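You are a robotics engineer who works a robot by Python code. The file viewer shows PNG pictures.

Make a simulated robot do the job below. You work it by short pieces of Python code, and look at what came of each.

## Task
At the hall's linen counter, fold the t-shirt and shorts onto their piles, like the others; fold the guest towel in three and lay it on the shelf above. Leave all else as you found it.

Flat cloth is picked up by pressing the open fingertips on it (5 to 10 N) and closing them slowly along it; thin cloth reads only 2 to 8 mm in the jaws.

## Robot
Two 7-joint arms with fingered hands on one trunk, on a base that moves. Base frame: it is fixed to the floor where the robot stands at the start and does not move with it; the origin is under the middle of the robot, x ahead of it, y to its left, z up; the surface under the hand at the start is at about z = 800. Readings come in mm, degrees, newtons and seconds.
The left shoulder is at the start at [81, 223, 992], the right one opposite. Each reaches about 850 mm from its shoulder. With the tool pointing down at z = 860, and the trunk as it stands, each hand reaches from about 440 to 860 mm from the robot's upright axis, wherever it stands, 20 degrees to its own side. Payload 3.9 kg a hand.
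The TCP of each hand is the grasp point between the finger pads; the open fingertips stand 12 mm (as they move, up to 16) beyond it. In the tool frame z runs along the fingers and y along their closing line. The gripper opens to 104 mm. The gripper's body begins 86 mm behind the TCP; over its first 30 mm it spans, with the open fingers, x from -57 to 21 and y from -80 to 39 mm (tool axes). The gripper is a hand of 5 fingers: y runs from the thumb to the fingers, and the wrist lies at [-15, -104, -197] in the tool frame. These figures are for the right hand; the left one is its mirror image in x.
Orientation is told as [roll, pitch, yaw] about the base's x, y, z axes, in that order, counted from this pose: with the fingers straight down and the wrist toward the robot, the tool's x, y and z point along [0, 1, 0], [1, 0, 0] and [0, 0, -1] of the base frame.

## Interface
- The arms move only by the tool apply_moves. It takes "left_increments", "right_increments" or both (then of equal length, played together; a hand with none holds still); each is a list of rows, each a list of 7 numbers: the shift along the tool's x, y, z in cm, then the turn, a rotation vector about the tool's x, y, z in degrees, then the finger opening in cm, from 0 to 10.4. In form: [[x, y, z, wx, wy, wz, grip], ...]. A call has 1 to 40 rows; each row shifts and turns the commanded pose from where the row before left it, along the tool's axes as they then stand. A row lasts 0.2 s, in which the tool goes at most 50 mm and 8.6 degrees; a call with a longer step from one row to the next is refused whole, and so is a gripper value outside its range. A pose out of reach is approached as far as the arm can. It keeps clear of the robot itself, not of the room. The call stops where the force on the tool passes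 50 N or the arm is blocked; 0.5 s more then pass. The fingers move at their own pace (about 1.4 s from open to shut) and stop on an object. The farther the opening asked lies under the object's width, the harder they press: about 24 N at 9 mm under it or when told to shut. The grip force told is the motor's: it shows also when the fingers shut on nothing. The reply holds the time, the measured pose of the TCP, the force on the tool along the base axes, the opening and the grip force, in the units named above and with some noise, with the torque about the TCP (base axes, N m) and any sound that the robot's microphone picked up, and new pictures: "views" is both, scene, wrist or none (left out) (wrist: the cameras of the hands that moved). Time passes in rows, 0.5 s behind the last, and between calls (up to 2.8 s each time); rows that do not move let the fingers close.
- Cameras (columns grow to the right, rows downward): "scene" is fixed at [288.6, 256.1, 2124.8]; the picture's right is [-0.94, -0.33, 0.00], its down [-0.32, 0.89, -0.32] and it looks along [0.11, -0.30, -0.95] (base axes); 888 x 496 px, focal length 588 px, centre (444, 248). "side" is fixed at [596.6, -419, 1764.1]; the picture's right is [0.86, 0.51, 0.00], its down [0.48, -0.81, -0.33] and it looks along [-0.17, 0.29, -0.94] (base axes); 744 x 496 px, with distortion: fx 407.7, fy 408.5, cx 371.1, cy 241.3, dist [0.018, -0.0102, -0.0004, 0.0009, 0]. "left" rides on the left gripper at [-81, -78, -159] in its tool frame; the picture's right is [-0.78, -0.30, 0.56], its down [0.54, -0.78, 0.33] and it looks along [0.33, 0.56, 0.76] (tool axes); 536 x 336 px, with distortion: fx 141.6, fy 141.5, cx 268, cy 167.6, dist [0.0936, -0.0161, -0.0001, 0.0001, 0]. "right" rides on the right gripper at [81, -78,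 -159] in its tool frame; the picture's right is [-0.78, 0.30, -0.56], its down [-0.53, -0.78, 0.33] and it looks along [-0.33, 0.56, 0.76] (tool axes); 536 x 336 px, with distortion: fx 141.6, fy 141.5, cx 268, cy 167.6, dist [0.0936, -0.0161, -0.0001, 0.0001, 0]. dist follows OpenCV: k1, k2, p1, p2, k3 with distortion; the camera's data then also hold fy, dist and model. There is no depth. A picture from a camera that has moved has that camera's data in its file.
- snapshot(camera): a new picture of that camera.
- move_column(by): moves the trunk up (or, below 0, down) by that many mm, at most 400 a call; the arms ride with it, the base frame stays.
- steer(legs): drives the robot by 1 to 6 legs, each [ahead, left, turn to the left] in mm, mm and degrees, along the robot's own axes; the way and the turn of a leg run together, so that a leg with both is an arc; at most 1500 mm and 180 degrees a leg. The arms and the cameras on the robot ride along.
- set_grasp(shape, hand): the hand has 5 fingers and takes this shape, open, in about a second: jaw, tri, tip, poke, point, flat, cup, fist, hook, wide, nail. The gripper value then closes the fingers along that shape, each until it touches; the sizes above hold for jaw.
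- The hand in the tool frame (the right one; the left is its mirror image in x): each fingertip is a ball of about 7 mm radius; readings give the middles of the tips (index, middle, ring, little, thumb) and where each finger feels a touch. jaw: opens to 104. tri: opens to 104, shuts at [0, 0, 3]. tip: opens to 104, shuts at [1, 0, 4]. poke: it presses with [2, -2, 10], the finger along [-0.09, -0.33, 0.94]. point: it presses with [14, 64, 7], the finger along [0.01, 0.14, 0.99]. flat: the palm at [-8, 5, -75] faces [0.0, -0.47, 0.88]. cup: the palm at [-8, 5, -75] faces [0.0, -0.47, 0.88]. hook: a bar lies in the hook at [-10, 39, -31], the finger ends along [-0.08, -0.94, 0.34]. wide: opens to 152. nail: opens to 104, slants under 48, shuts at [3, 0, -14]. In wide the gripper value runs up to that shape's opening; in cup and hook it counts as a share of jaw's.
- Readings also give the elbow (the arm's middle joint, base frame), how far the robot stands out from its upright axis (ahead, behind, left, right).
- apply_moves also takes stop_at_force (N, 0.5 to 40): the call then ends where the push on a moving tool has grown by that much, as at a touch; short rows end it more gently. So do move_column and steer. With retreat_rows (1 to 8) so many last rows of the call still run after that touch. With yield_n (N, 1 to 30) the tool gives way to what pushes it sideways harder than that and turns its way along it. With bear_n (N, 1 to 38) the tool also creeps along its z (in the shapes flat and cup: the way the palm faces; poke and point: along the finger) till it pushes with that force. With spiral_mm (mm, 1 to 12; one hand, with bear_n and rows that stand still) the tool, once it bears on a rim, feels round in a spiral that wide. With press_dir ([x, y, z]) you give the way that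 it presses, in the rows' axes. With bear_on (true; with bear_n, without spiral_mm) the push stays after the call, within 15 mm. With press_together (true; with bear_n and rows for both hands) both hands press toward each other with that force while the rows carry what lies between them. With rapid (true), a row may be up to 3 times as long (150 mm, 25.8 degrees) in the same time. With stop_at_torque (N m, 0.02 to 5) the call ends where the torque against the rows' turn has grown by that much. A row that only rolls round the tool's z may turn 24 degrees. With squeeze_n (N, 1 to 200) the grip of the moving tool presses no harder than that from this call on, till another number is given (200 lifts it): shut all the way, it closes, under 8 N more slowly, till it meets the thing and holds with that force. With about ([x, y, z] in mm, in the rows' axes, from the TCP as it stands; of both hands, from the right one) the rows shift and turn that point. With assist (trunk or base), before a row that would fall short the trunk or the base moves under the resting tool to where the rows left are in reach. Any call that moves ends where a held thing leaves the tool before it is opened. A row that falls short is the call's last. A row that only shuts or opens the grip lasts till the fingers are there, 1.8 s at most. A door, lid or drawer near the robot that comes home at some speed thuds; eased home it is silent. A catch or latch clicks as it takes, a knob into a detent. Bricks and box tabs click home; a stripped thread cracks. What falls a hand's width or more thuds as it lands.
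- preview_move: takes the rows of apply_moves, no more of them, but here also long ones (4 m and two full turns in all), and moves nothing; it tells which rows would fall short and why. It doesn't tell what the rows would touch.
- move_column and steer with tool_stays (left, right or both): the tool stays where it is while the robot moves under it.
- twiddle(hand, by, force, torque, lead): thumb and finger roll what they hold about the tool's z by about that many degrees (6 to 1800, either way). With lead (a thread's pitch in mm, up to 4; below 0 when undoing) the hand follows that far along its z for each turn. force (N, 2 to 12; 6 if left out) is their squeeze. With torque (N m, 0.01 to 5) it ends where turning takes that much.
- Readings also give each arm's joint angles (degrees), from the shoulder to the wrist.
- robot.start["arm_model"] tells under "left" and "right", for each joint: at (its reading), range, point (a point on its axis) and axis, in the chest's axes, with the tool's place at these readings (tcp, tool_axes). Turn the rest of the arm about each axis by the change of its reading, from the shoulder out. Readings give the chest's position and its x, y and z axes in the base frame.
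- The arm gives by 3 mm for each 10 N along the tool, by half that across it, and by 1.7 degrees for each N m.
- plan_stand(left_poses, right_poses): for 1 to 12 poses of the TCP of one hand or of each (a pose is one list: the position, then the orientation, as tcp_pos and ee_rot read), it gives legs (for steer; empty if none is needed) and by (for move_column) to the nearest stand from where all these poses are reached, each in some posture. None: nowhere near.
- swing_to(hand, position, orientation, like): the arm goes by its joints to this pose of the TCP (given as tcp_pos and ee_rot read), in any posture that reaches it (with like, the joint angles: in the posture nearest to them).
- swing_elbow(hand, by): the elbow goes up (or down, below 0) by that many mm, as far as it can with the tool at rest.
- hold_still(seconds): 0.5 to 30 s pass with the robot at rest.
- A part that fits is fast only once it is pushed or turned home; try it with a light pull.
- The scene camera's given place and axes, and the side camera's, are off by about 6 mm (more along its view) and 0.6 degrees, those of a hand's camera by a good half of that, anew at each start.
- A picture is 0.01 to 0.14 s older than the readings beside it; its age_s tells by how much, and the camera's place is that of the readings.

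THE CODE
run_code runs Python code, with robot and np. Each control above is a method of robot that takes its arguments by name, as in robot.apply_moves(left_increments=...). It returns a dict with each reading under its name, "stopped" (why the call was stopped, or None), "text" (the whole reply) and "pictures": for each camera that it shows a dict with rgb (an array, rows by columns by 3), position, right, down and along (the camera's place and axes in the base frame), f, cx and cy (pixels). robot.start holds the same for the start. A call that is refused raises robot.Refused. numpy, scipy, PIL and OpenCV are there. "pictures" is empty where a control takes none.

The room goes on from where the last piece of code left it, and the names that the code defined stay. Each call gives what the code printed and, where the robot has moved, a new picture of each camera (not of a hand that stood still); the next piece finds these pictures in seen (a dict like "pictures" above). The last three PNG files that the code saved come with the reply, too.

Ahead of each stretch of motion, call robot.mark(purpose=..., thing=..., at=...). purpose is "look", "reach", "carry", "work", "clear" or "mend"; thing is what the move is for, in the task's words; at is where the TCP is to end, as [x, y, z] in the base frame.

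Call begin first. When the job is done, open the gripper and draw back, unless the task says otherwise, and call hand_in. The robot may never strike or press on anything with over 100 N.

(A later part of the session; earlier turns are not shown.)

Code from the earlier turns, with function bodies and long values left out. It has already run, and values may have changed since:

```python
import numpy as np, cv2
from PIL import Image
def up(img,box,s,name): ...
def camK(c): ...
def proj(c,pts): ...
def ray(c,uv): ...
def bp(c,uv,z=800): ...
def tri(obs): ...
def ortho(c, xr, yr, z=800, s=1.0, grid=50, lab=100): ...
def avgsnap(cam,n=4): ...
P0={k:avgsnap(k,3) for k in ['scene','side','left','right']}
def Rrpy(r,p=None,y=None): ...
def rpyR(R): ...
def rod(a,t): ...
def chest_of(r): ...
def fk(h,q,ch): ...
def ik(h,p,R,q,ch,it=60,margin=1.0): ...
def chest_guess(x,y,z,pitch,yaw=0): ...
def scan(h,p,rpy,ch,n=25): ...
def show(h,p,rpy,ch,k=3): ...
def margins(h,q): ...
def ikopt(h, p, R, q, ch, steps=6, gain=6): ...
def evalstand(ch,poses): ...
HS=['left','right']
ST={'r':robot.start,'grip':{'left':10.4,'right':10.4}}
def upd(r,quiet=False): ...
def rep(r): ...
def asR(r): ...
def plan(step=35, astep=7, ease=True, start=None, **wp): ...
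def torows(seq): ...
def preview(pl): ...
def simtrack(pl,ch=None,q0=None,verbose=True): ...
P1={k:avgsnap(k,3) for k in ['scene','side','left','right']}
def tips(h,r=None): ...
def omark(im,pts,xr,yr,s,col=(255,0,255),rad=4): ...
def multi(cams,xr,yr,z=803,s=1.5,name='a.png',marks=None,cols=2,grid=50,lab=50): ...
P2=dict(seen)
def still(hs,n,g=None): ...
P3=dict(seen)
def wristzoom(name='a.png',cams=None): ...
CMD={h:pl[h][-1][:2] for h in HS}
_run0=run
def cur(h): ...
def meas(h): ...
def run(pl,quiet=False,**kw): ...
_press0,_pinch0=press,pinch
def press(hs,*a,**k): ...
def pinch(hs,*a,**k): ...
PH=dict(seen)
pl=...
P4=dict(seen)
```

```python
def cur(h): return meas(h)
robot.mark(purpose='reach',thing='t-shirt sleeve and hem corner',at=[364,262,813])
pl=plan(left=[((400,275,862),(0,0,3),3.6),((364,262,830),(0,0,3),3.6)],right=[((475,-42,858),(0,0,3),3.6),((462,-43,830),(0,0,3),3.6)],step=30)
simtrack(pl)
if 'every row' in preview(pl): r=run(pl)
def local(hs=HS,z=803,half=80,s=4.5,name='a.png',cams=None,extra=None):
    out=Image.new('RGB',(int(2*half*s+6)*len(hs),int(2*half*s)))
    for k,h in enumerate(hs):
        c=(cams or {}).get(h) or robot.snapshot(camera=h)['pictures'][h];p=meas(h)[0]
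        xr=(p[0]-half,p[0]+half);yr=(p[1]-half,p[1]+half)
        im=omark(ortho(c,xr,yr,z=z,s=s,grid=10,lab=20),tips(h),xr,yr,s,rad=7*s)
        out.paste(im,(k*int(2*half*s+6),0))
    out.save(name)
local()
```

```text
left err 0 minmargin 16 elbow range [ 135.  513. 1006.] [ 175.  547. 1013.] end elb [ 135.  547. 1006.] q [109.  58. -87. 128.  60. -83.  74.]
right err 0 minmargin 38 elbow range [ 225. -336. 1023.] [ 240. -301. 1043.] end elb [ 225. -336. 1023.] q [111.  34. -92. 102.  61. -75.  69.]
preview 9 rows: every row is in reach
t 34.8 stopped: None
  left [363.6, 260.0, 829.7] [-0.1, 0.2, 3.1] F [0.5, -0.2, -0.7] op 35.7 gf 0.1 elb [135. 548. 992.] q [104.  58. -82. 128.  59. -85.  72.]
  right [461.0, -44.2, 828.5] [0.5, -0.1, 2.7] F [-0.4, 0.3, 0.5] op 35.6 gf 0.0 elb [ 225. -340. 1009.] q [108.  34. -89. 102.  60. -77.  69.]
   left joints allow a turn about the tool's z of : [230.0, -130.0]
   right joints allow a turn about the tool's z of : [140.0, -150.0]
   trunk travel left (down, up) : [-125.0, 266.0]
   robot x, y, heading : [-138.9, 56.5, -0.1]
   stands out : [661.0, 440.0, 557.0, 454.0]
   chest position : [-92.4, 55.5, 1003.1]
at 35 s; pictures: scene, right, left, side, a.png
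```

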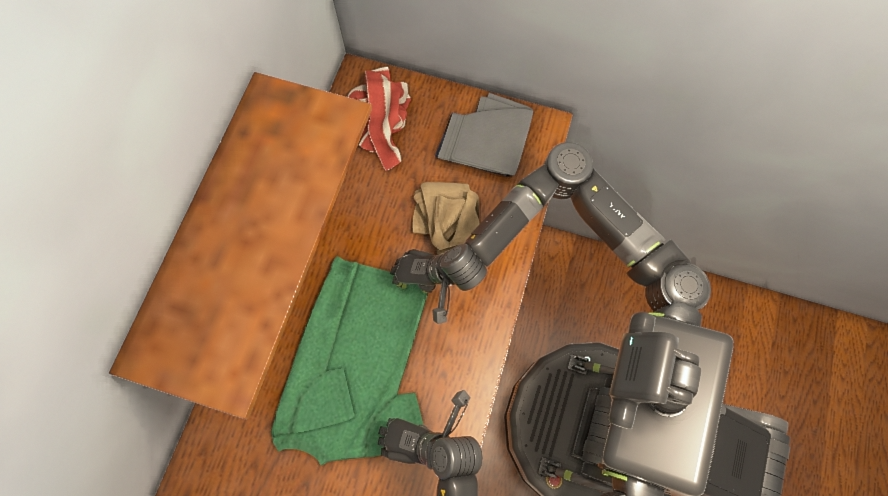

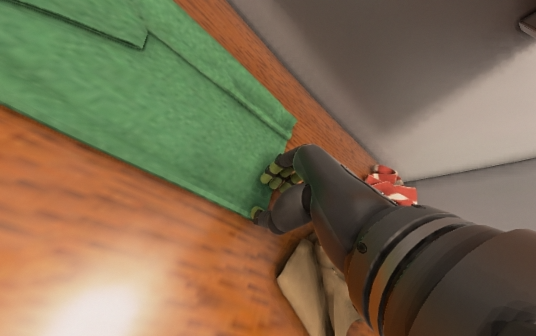

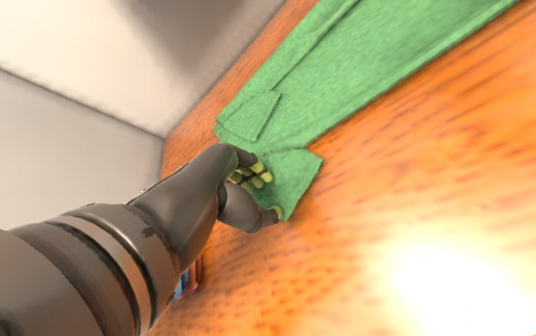

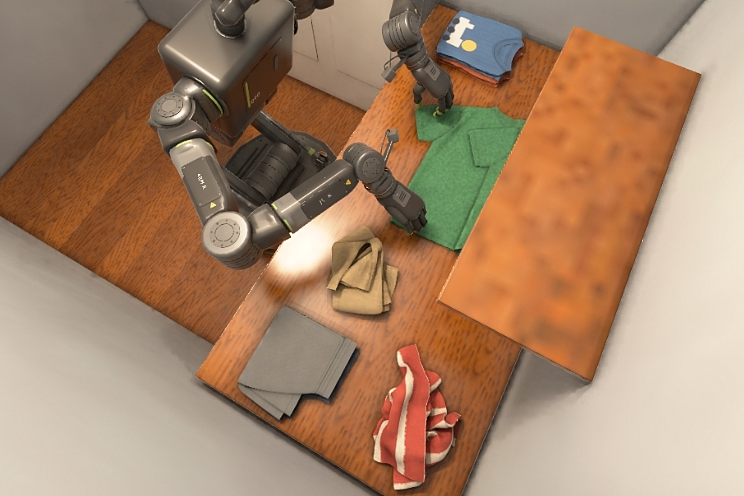

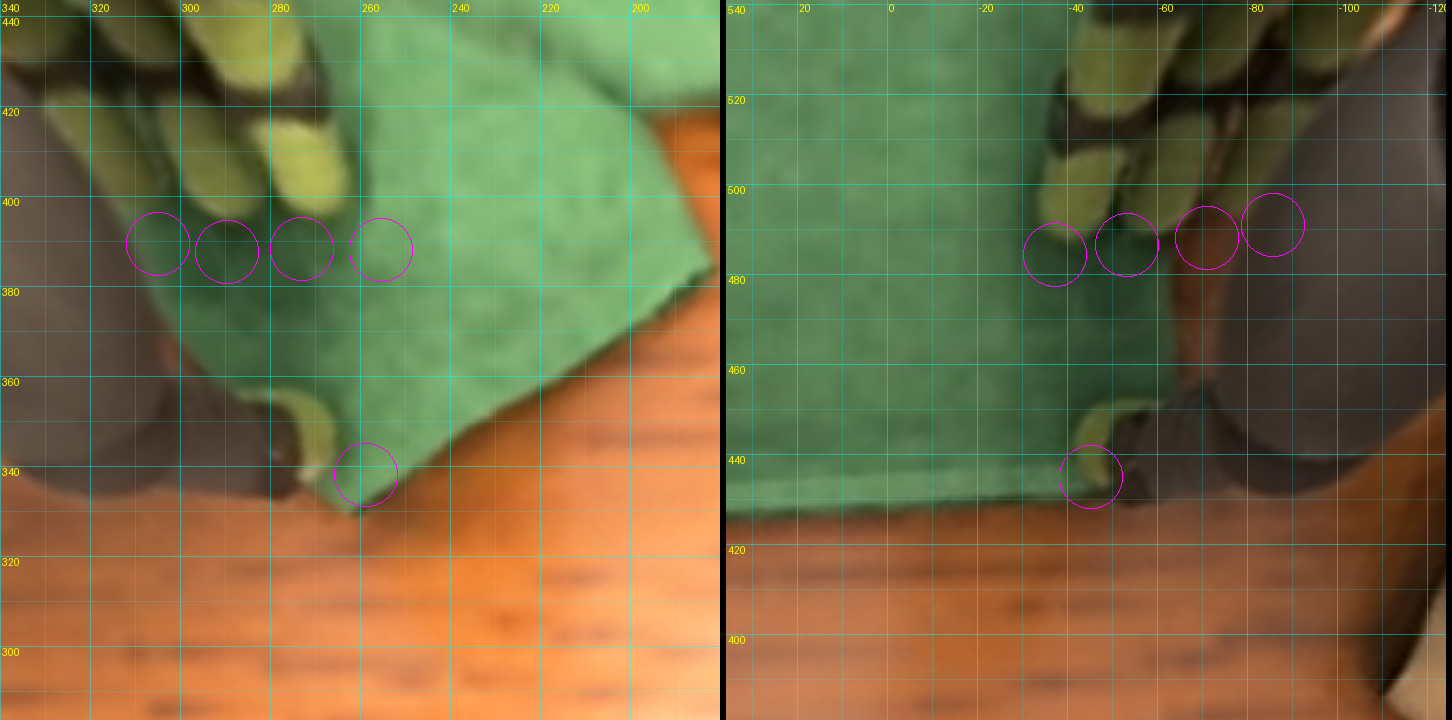

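```python
pl=plan(left=[((365,262,818),(0,0,3))],right=[((463,-43,818),(0,0,3))],step=12)
r=run(pl,quiet=True)
robot.mark(purpose='work',thing='t-shirt',at=[365,262,813])
r=pinch(HS,7,0.5,pre=4,post=2)
wristzoom(cams={h:robot.snapshot(camera=h)['pictures'][h] for h in HS})
```

```text
t 39.7 stopped: None
  left [364.3, 262.4, 812.6] [-0.1, -0.7, 3.0] F [0.8, 1.2, 8.8] op 6.6 gf 23.7 elb [132. 548. 988.] q [102.  59. -84. 128.  55. -82.  74.]
  right [465.5, -43.1, 813.1] [-0.2, -0.3, 2.6] F [1.5, -2.1, 8.9] op 3.9 gf 23.9 elb [ 228. -335. 1008.] q [107.  34. -91. 102.  58. -76.  69.]
   left_mean force : [0.38, 0.34, 5.71]
   right_mean force : [0.84, -0.13, 6.09]
   left joints allow a turn about the tool's z of : [230.0, -120.0]
   right joints allow a turn about the tool's z of : [140.0, -150.0]
   trunk travel left (down, up) : [-125.0, 266.0]
   robot x, y, heading : [-138.9, 56.5, -0.1]
   stands out : [652.0, 440.0, 558.0, 451.0]
   chest position : [-93.7, 56.6, 1003.4]
at 40 s; pictures: scene, right, left, side, a.png
```

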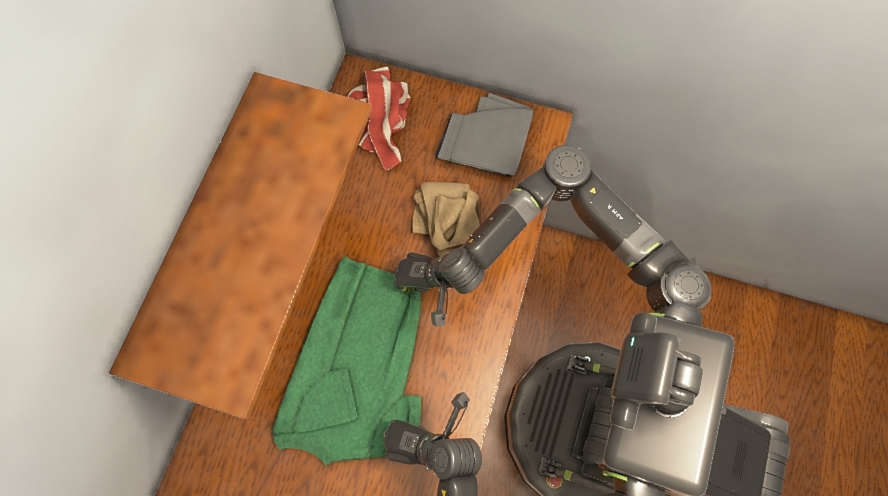

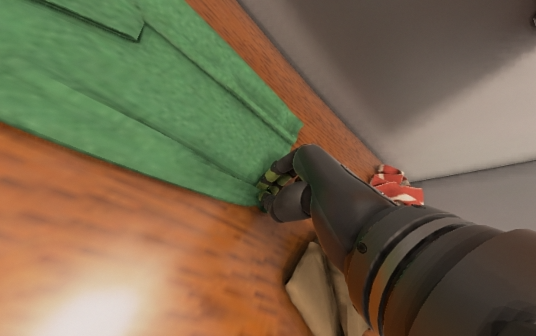

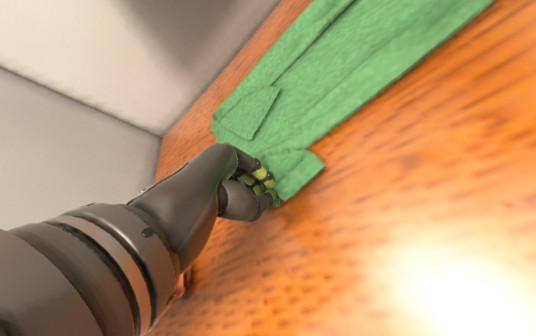

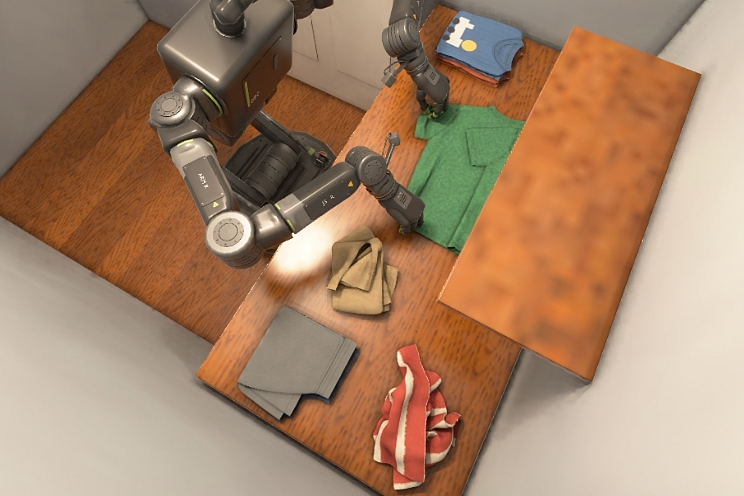

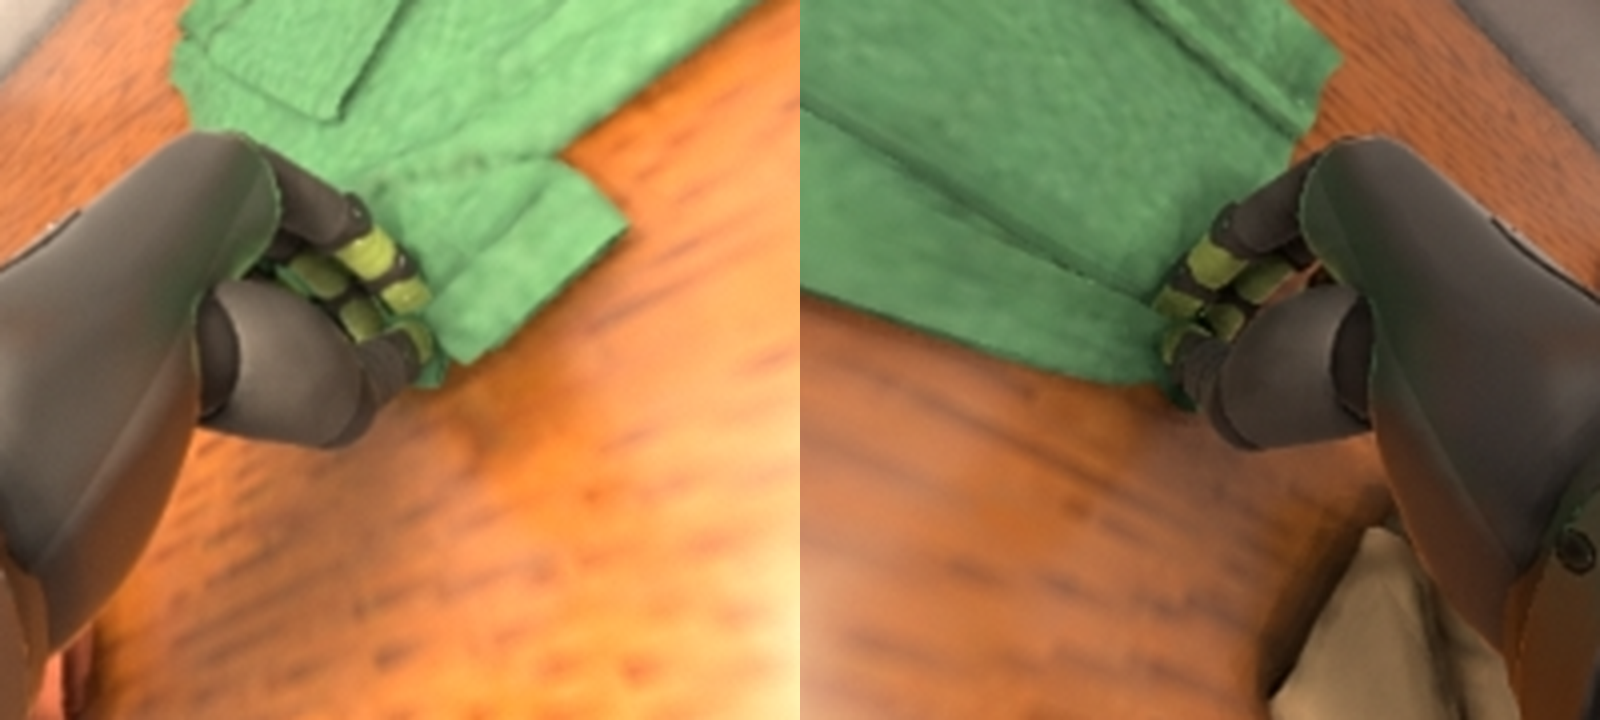

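```python
P5=dict(seen)
multi([P5['left'],P5['right'],P5['scene'],P5['side']],(280,720),(-120,440),s=1.4,z=805)
```

```text
at 40 s; pictures: a.png
```

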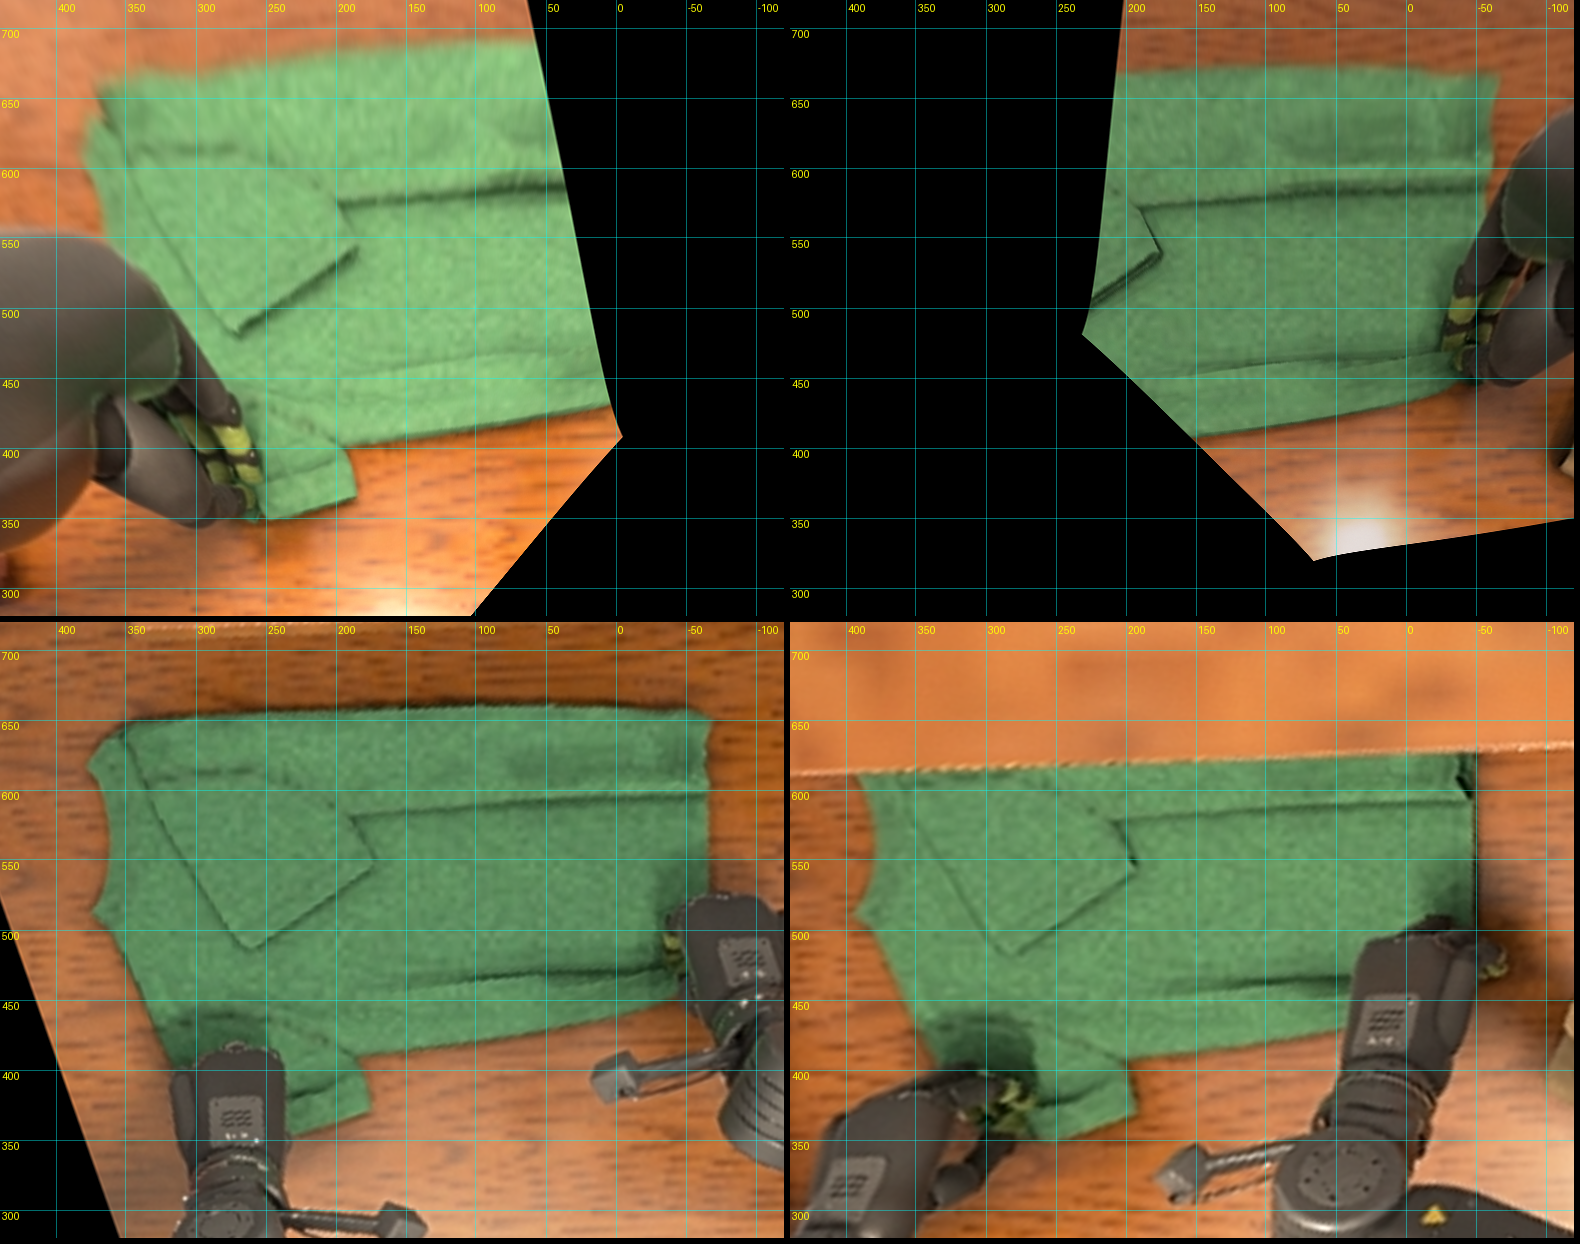

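```python
def pressed(hs,d=5):
    return {h:(meas(h)[0]+meas(h)[1][:,2]*d,meas(h)[1]) for h in hs}
robot.mark(purpose='work',thing='t-shirt',at=[565,264,832])
pl=plan(start=pressed(HS),step=20,
 left=[((378,262,848),(0,0,3)),((425,263,888),(0,3,3)),((480,263,895),(0,8,3)),((535,264,868),(0,14,3)),((567,264,836),(0,18,3))],
 right=[((466,-43,826),(0,0,3)),((473,-43,838),(0,4,3)),((488,-43,842),(0,11,3)),((504,-43,838),(0,19,3)),((516,-43,830),(0,25,3))])
simtrack(pl)
if 'every row' in preview(pl): r=run(pl)
def snaps(ks=('left','right','scene','side')): return {k:robot.snapshot(camera=k)['pictures'][k] for k in ks}
C=snaps();multi(list(C.values()),(380,720),(-120,440),s=1.4,z=808)
```

```text
left err 0 minmargin 16 elbow range [135. 396. 990.] [ 250.  548. 1048.] end elb [ 250.  396. 1026.] q [111.  24. -91.  51.  84. -79.  30.]
right err 0 minmargin 31 elbow range [ 225. -334. 1006.] [ 261. -237. 1035.] end elb [ 261. -237. 1033.] q [112.  16. -93.  56.  89. -84.  37.]
preview 16 rows: every row is in reach
t 43.8 stopped: None
  left [565.4, 263.1, 833.5] [0.3, 18.5, 3.1] F [-1.0, 0.3, -0.2] op 2.0 gf 24.2 elb [ 252.  392. 1005.] q [106.  24. -80.  51.  75. -84.  30.]
  right [514.1, -42.8, 827.8] [-0.1, 25.4, 3.3] F [-0.6, 0.4, 0.1] op 1.7 gf 23.6 elb [ 265. -238. 1017.] q [108.  16. -85.  56.  83. -88.  37.]
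   left joints allow a turn about the tool's z of : [50.0, -50.0]
   right joints allow a turn about the tool's z of : [60.0, -60.0]
   trunk travel left (down, up) : [-125.0, 266.0]
   robot x, y, heading : [-138.9, 56.5, -0.1]
   stands out : [770.0, 439.0, 409.0, 362.0]
   chest position : [-93.3, 54.8, 1004.0]
at 44 s; pictures: scene, right, left, side, a.png
```

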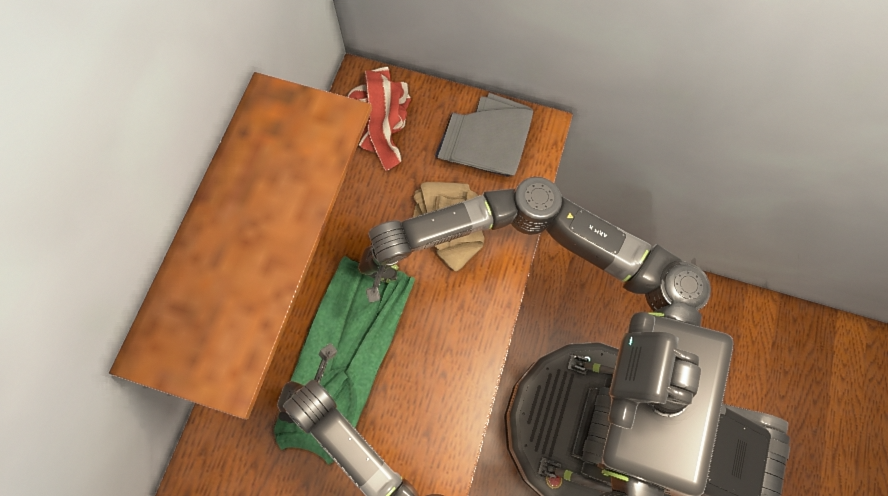

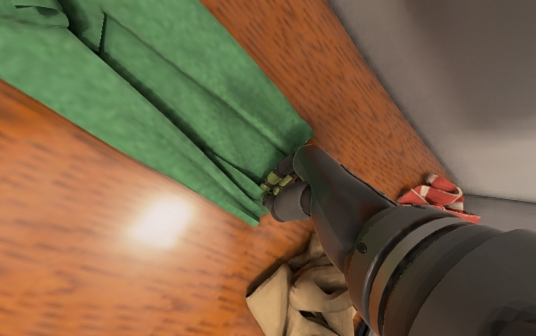

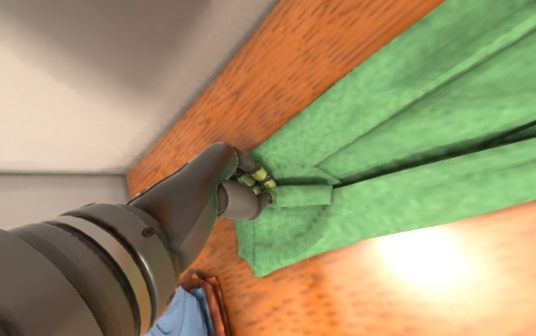

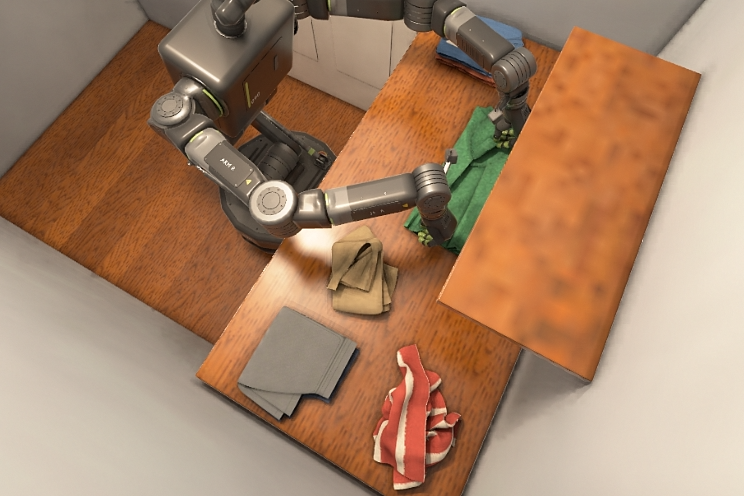

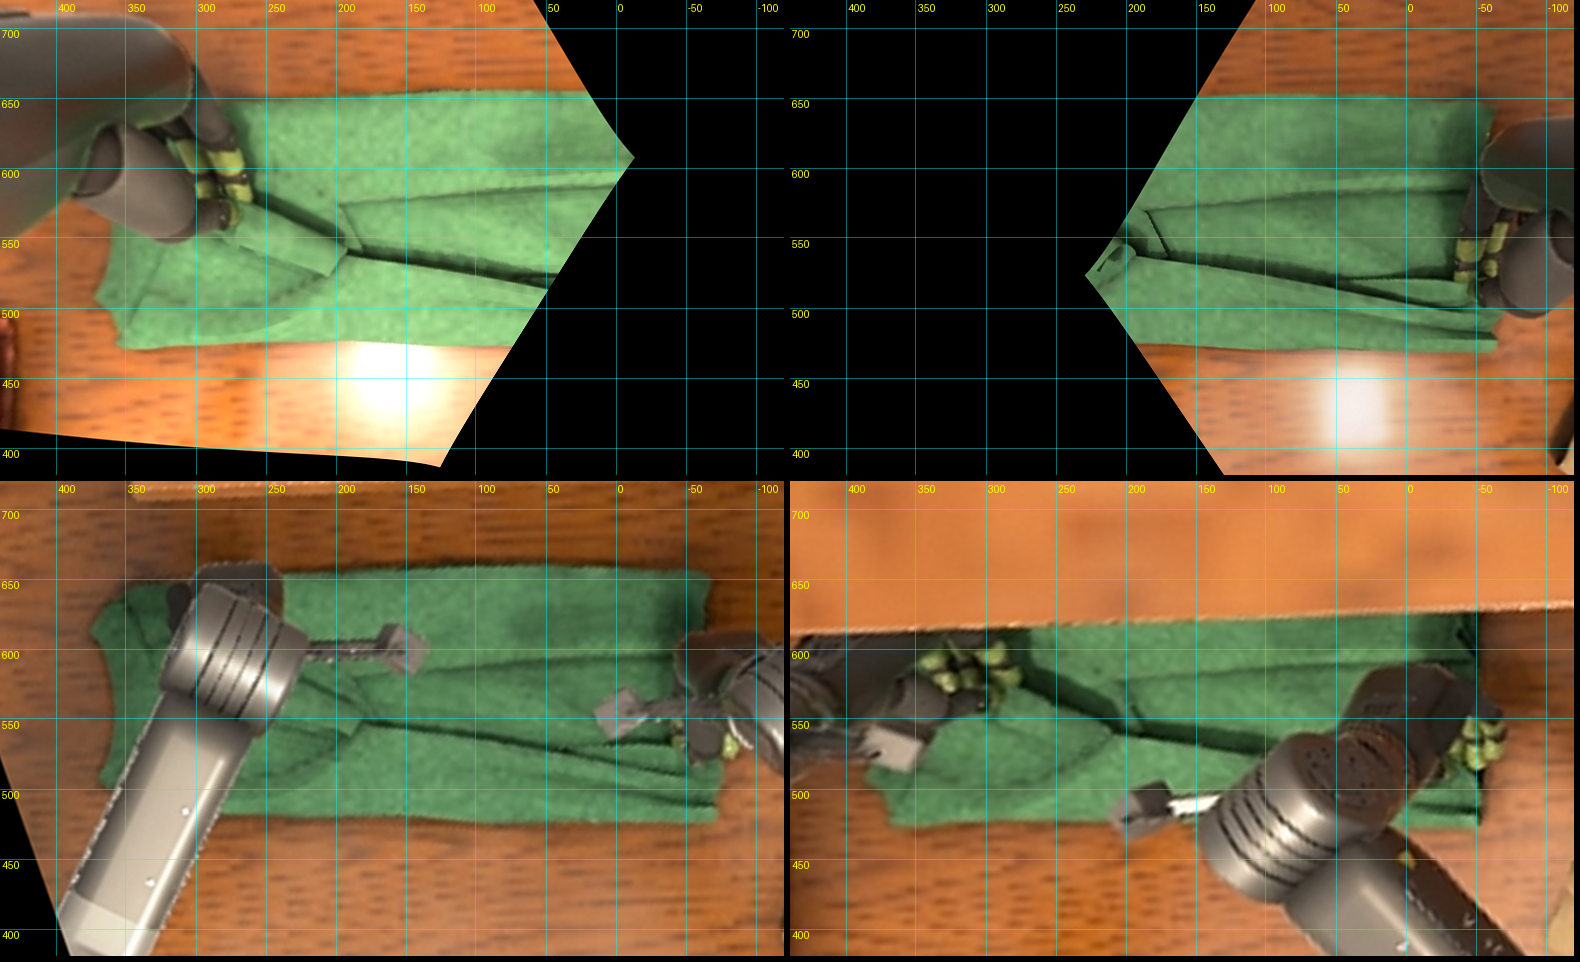

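```python
robot.mark(purpose='clear',thing='t-shirt',at=[590,264,885])
pl=plan(left=[((569,263,837),None,3.2)],right=[((519,-43,832),None,3.2)])
for h in HS: pl[h]=pl[h]+[pl[h][-1]]*2
pl2=plan(start={h:pl[h][-1][:2] for h in HS},step=16,left=[((588,263,845),(0,14,3),3.2),((598,266,885),(0,3,3),3.2)],right=[((540,-43,838),(0,20,3),3.2),((552,-43,885),(0,5,3),3.2)])
for h in HS: pl[h]=pl[h]+pl2[h][1:]
if 'every row' in preview(pl): r=run(pl)
C=snaps();multi(list(C.values()),(380,720),(-120,440),s=1.4,z=808)
```

```text
preview 10 rows: every row is in reach
t 46.5 stopped: None
  left [599.0, 267.1, 884.9] [-0.2, 3.1, 2.7] F [-0.8, 0.9, 0.4] op 31.7 gf 0.0 elb [ 241.  415. 1022.] q [110.  28. -81.  60.  69. -74.  35.]
  right [552.9, -42.8, 886.0] [0.0, 5.1, 3.0] F [-0.2, -0.4, -0.7] op 34.8 gf 0.1 elb [ 249. -271. 1039.] q [113.  22. -86.  70.  72. -77.  46.]
   left joints allow a turn about the tool's z of : [60.0, -60.0]
   right joints allow a turn about the tool's z of : [70.0, -70.0]
   trunk travel left (down, up) : [-125.0, 266.0]
   robot x, y, heading : [-138.9, 56.5, -0.1]
   stands out : [796.0, 439.0, 433.0, 395.0]
   chest position : [-91.7, 54.9, 1002.8]
at 46 s; pictures: scene, right, left, side, a.png
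```

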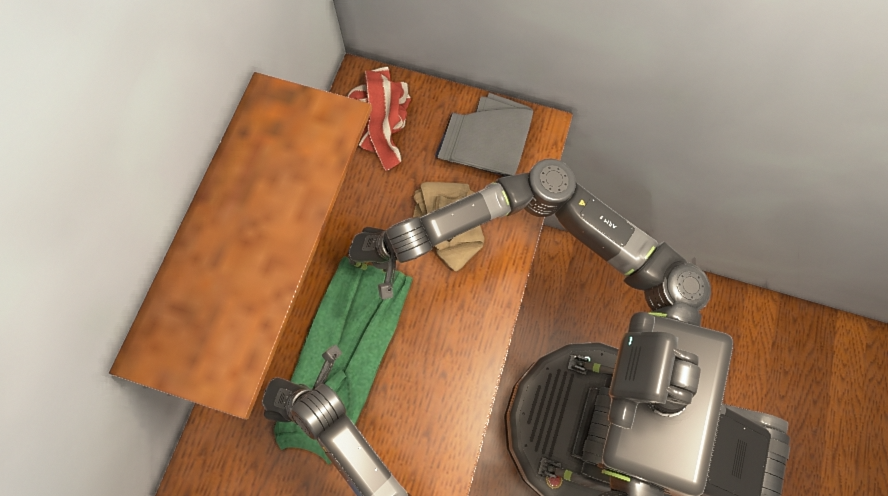

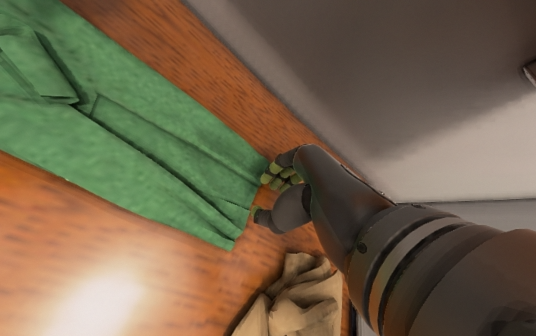

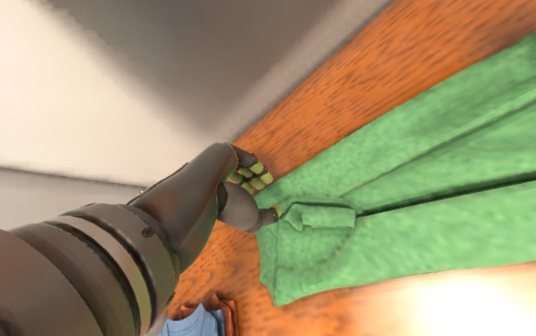

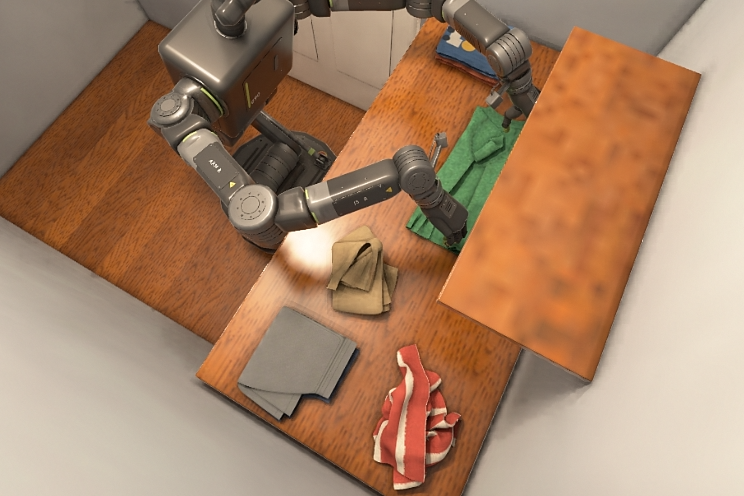

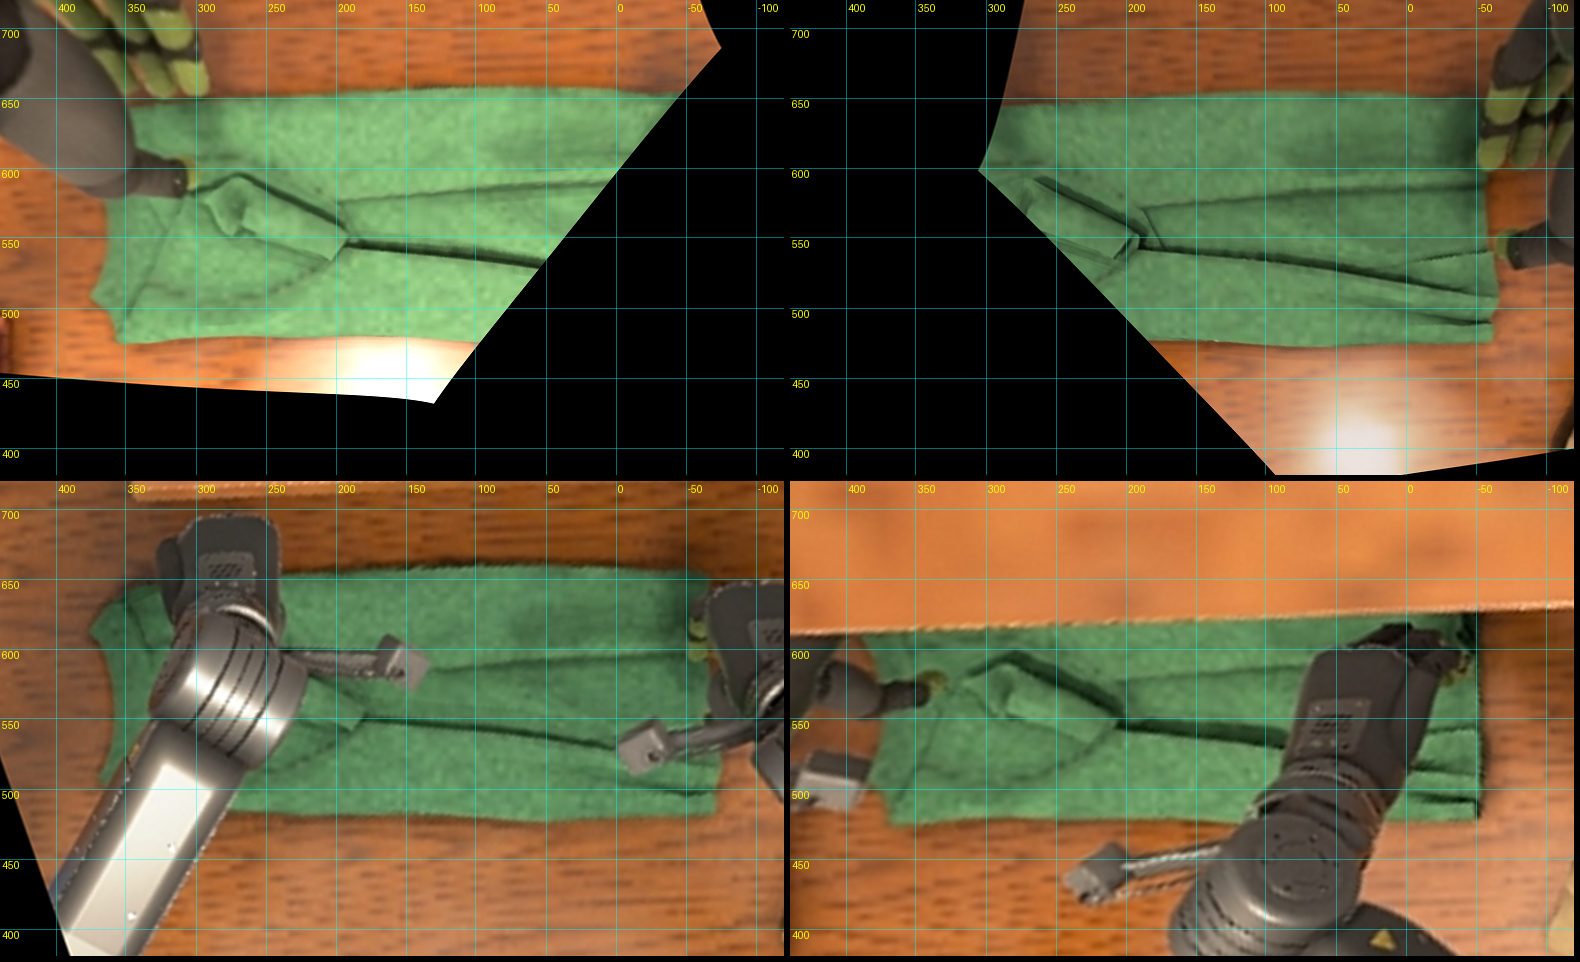

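```python
C={k:avgsnap(k,2) for k in ['left','right','side']}
def crop(img,box,size):
    x0,y0,x1,y1=box;return Image.fromarray(img[y0:y1,x0:x1]).resize(size,Image.LANCZOS)
out=Image.new('RGB',(1600,1300))
out.paste(crop(C['right']['rgb'],(120,110,320,270),(800,640)),(0,0))
out.paste(crop(C['left']['rgb'],(230,150,430,310),(800,640)),(800,0))
out.paste(crop(C['side']['rgb'],(395,185,475,250),(800,650)),(0,645))
out.paste(crop(C['side']['rgb'],(445,100,525,165),(800,650)),(800,645))
out.save('a.png')
```

```text
at 46 s; pictures: a.png
```

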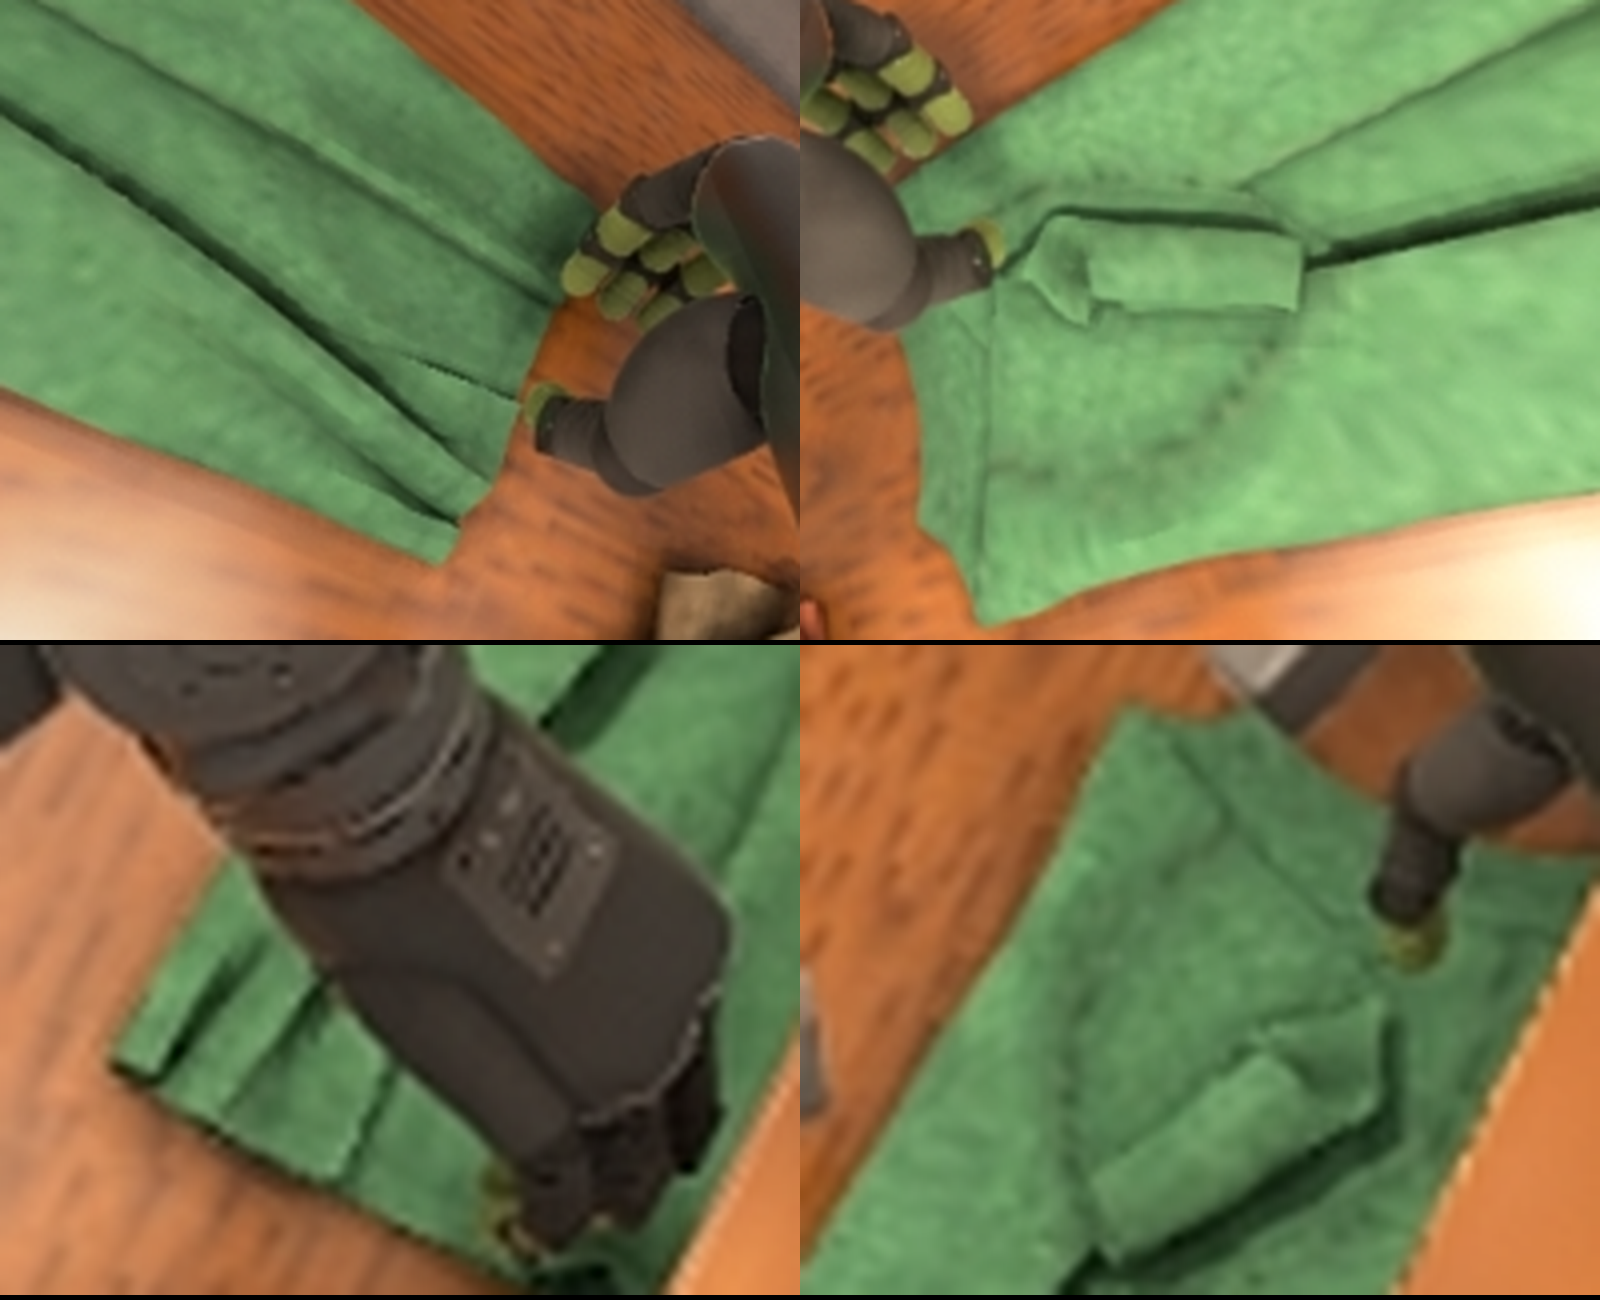

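```python
from scipy.optimize import least_squares
def gray(im): return cv2.cvtColor(np.array(im),cv2.COLOR_RGB2GRAY).astype(np.float32)
def hp(g): 
    g=cv2.GaussianBlur(g,(0,0),1.5);return g-cv2.GaussianBlur(g,(0,0),12)
def match(ref,c,pt,z,half=35,srch=28):
    a=hp(gray(ortho(ref,(pt[0]-half,pt[0]+half),(pt[1]-half,pt[1]+half),z=z,s=1,grid=0)))
    bi=ortho(c,(pt[0]-half-srch,pt[0]+half+srch),(pt[1]-half-srch,pt[1]+half+srch),z=z,s=1,grid=0)
    b=hp(gray(bi));m=cv2.matchTemplate(b,a,cv2.TM_CCOEFF_NORMED);_,v,_,(j,i)=cv2.minMaxLoc(m)
    return v,np.array([pt[0]-(i-srch),pt[1]-(j-srch),z])
# features of the flat shirt and counter corners, from the first pictures
feats=[((551,248),805),((490,190),805),((370,-66),805),((698,-49),805),((360,198),805),((322,183),805),((265,268),805),((572,393),805),((693,212),805),((740,203),805)]
sets=[('side',P1['side']),('side',P2['side']),('left',P0['left']),('left',P1['left']),('left',P2['left']),('left',P3['left']),('right',P0['right']),('right',P1['right']),('right',P2['right']),('right',P3['right'])]
OBS=[]
for k,(pt,z) in enumerate(feats):
    ref=P2['scene'] if k not in (2,) else P0['scene']
    if k==7: ref=P1['scene']
    OBS.append((k,'scene',ref,proj(ref,[*pt,z])[0]));s=''
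    for n,c in sets:
        v,X=match(ref,c,pt,z,half=26,srch=24)
        if v>0.72: OBS.append((k,n,c,proj(c,X)[0]));s+=' %s(%.2f %+d %+d)'%(n[0:2],v,X[0]-pt[0],X[1]-pt[1])
    print(pt,s)
```

```text
(551, 248)  si(0.94 -2 +19) si(0.95 -2 +19) le(0.91 -3 +6) le(0.94 -6 +11) le(0.94 -5 +11)
(490, 190)  si(0.98 -3 +19) si(0.96 -4 +18) le(0.93 -3 +6) le(0.95 -4 +10) le(0.89 -7 +11) le(0.91 -6 +11) ri(0.96 -9 +2) ri(0.96 -9 +1)
(370, -66)  si(0.74 -2 +18) le(0.92 -4 +11) ri(0.73 -11 +2) ri(0.81 -6 +11) ri(0.76 -6 +12)
(698, -49)  le(0.84 -5 +9) le(0.79 -6 +10)
(360, 198)  le(0.92 -4 +12)
(322, 183) 
(265, 268) 
(572, 393)  si(0.84 -1 +19) si(0.83 -1 +19)
(693, 212) 
(740, 203)
at 46 s; pictures: none, as the robot has not moved
```

```python
OFF={'scene':np.array([-6,9,0.]),'side':np.array([-3.5,-9.5,0])}
def fix(k,c):
    if k in OFF and not c.get('fixed'):
        c=dict(c);c['position']=np.array(c['position'],float)+OFF[k];c['fixed']=True
    return c
def snaps(ks=('left','right','scene','side'),n=1): return {k:fix(k,avgsnap(k,n)) for k in ks}
S1=fix('side',P1['side'])
for z in (845,):
    multi([S1,PH['left'],P1['left'],P4['left']],(180,600),(380,720),z=z,s=1.8,cols=2,grid=20,lab=40)
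# sun on the pile
def blob(c,uv,rad=9):
    im=c['rgb'].astype(float);u,v=int(uv[0]),int(uv[1]);p=im[v-rad:v+rad+1,u-rad:u+rad+1]
    m=(p[...,0]-p[...,2]>45)&(p[...,1]>0.72*p[...,0]);vv,uu=np.nonzero(m);return (u-rad+uu.mean(),v-rad+vv.mean())
o=[(S1,blob(S1,(469,45.5))),(PH['left'],blob(PH['left'],(290,255))),(P1['left'],blob(P1['left'],(188,295),14))]
print([x[1] for x in o]);print(tri(o),tri(o[1:]))
```

```text
[(np.float64(468.3030303030303), np.float64(45.083333333333336)), (np.float64(289.7391304347826), np.float64(254.53623188405797)), (np.float64(187.50694444444446), np.float64(294.21527777777777))]
(array([363.6804212 , 506.78940689, 836.43190462]), [2.5879781577255643, 1.6697364393844054, 2.831815399656657]) (array([365.45068373, 508.99862117, 832.72773437]), [1.4790554823014919, 1.479055482301557])
at 46 s; pictures: a.png
```

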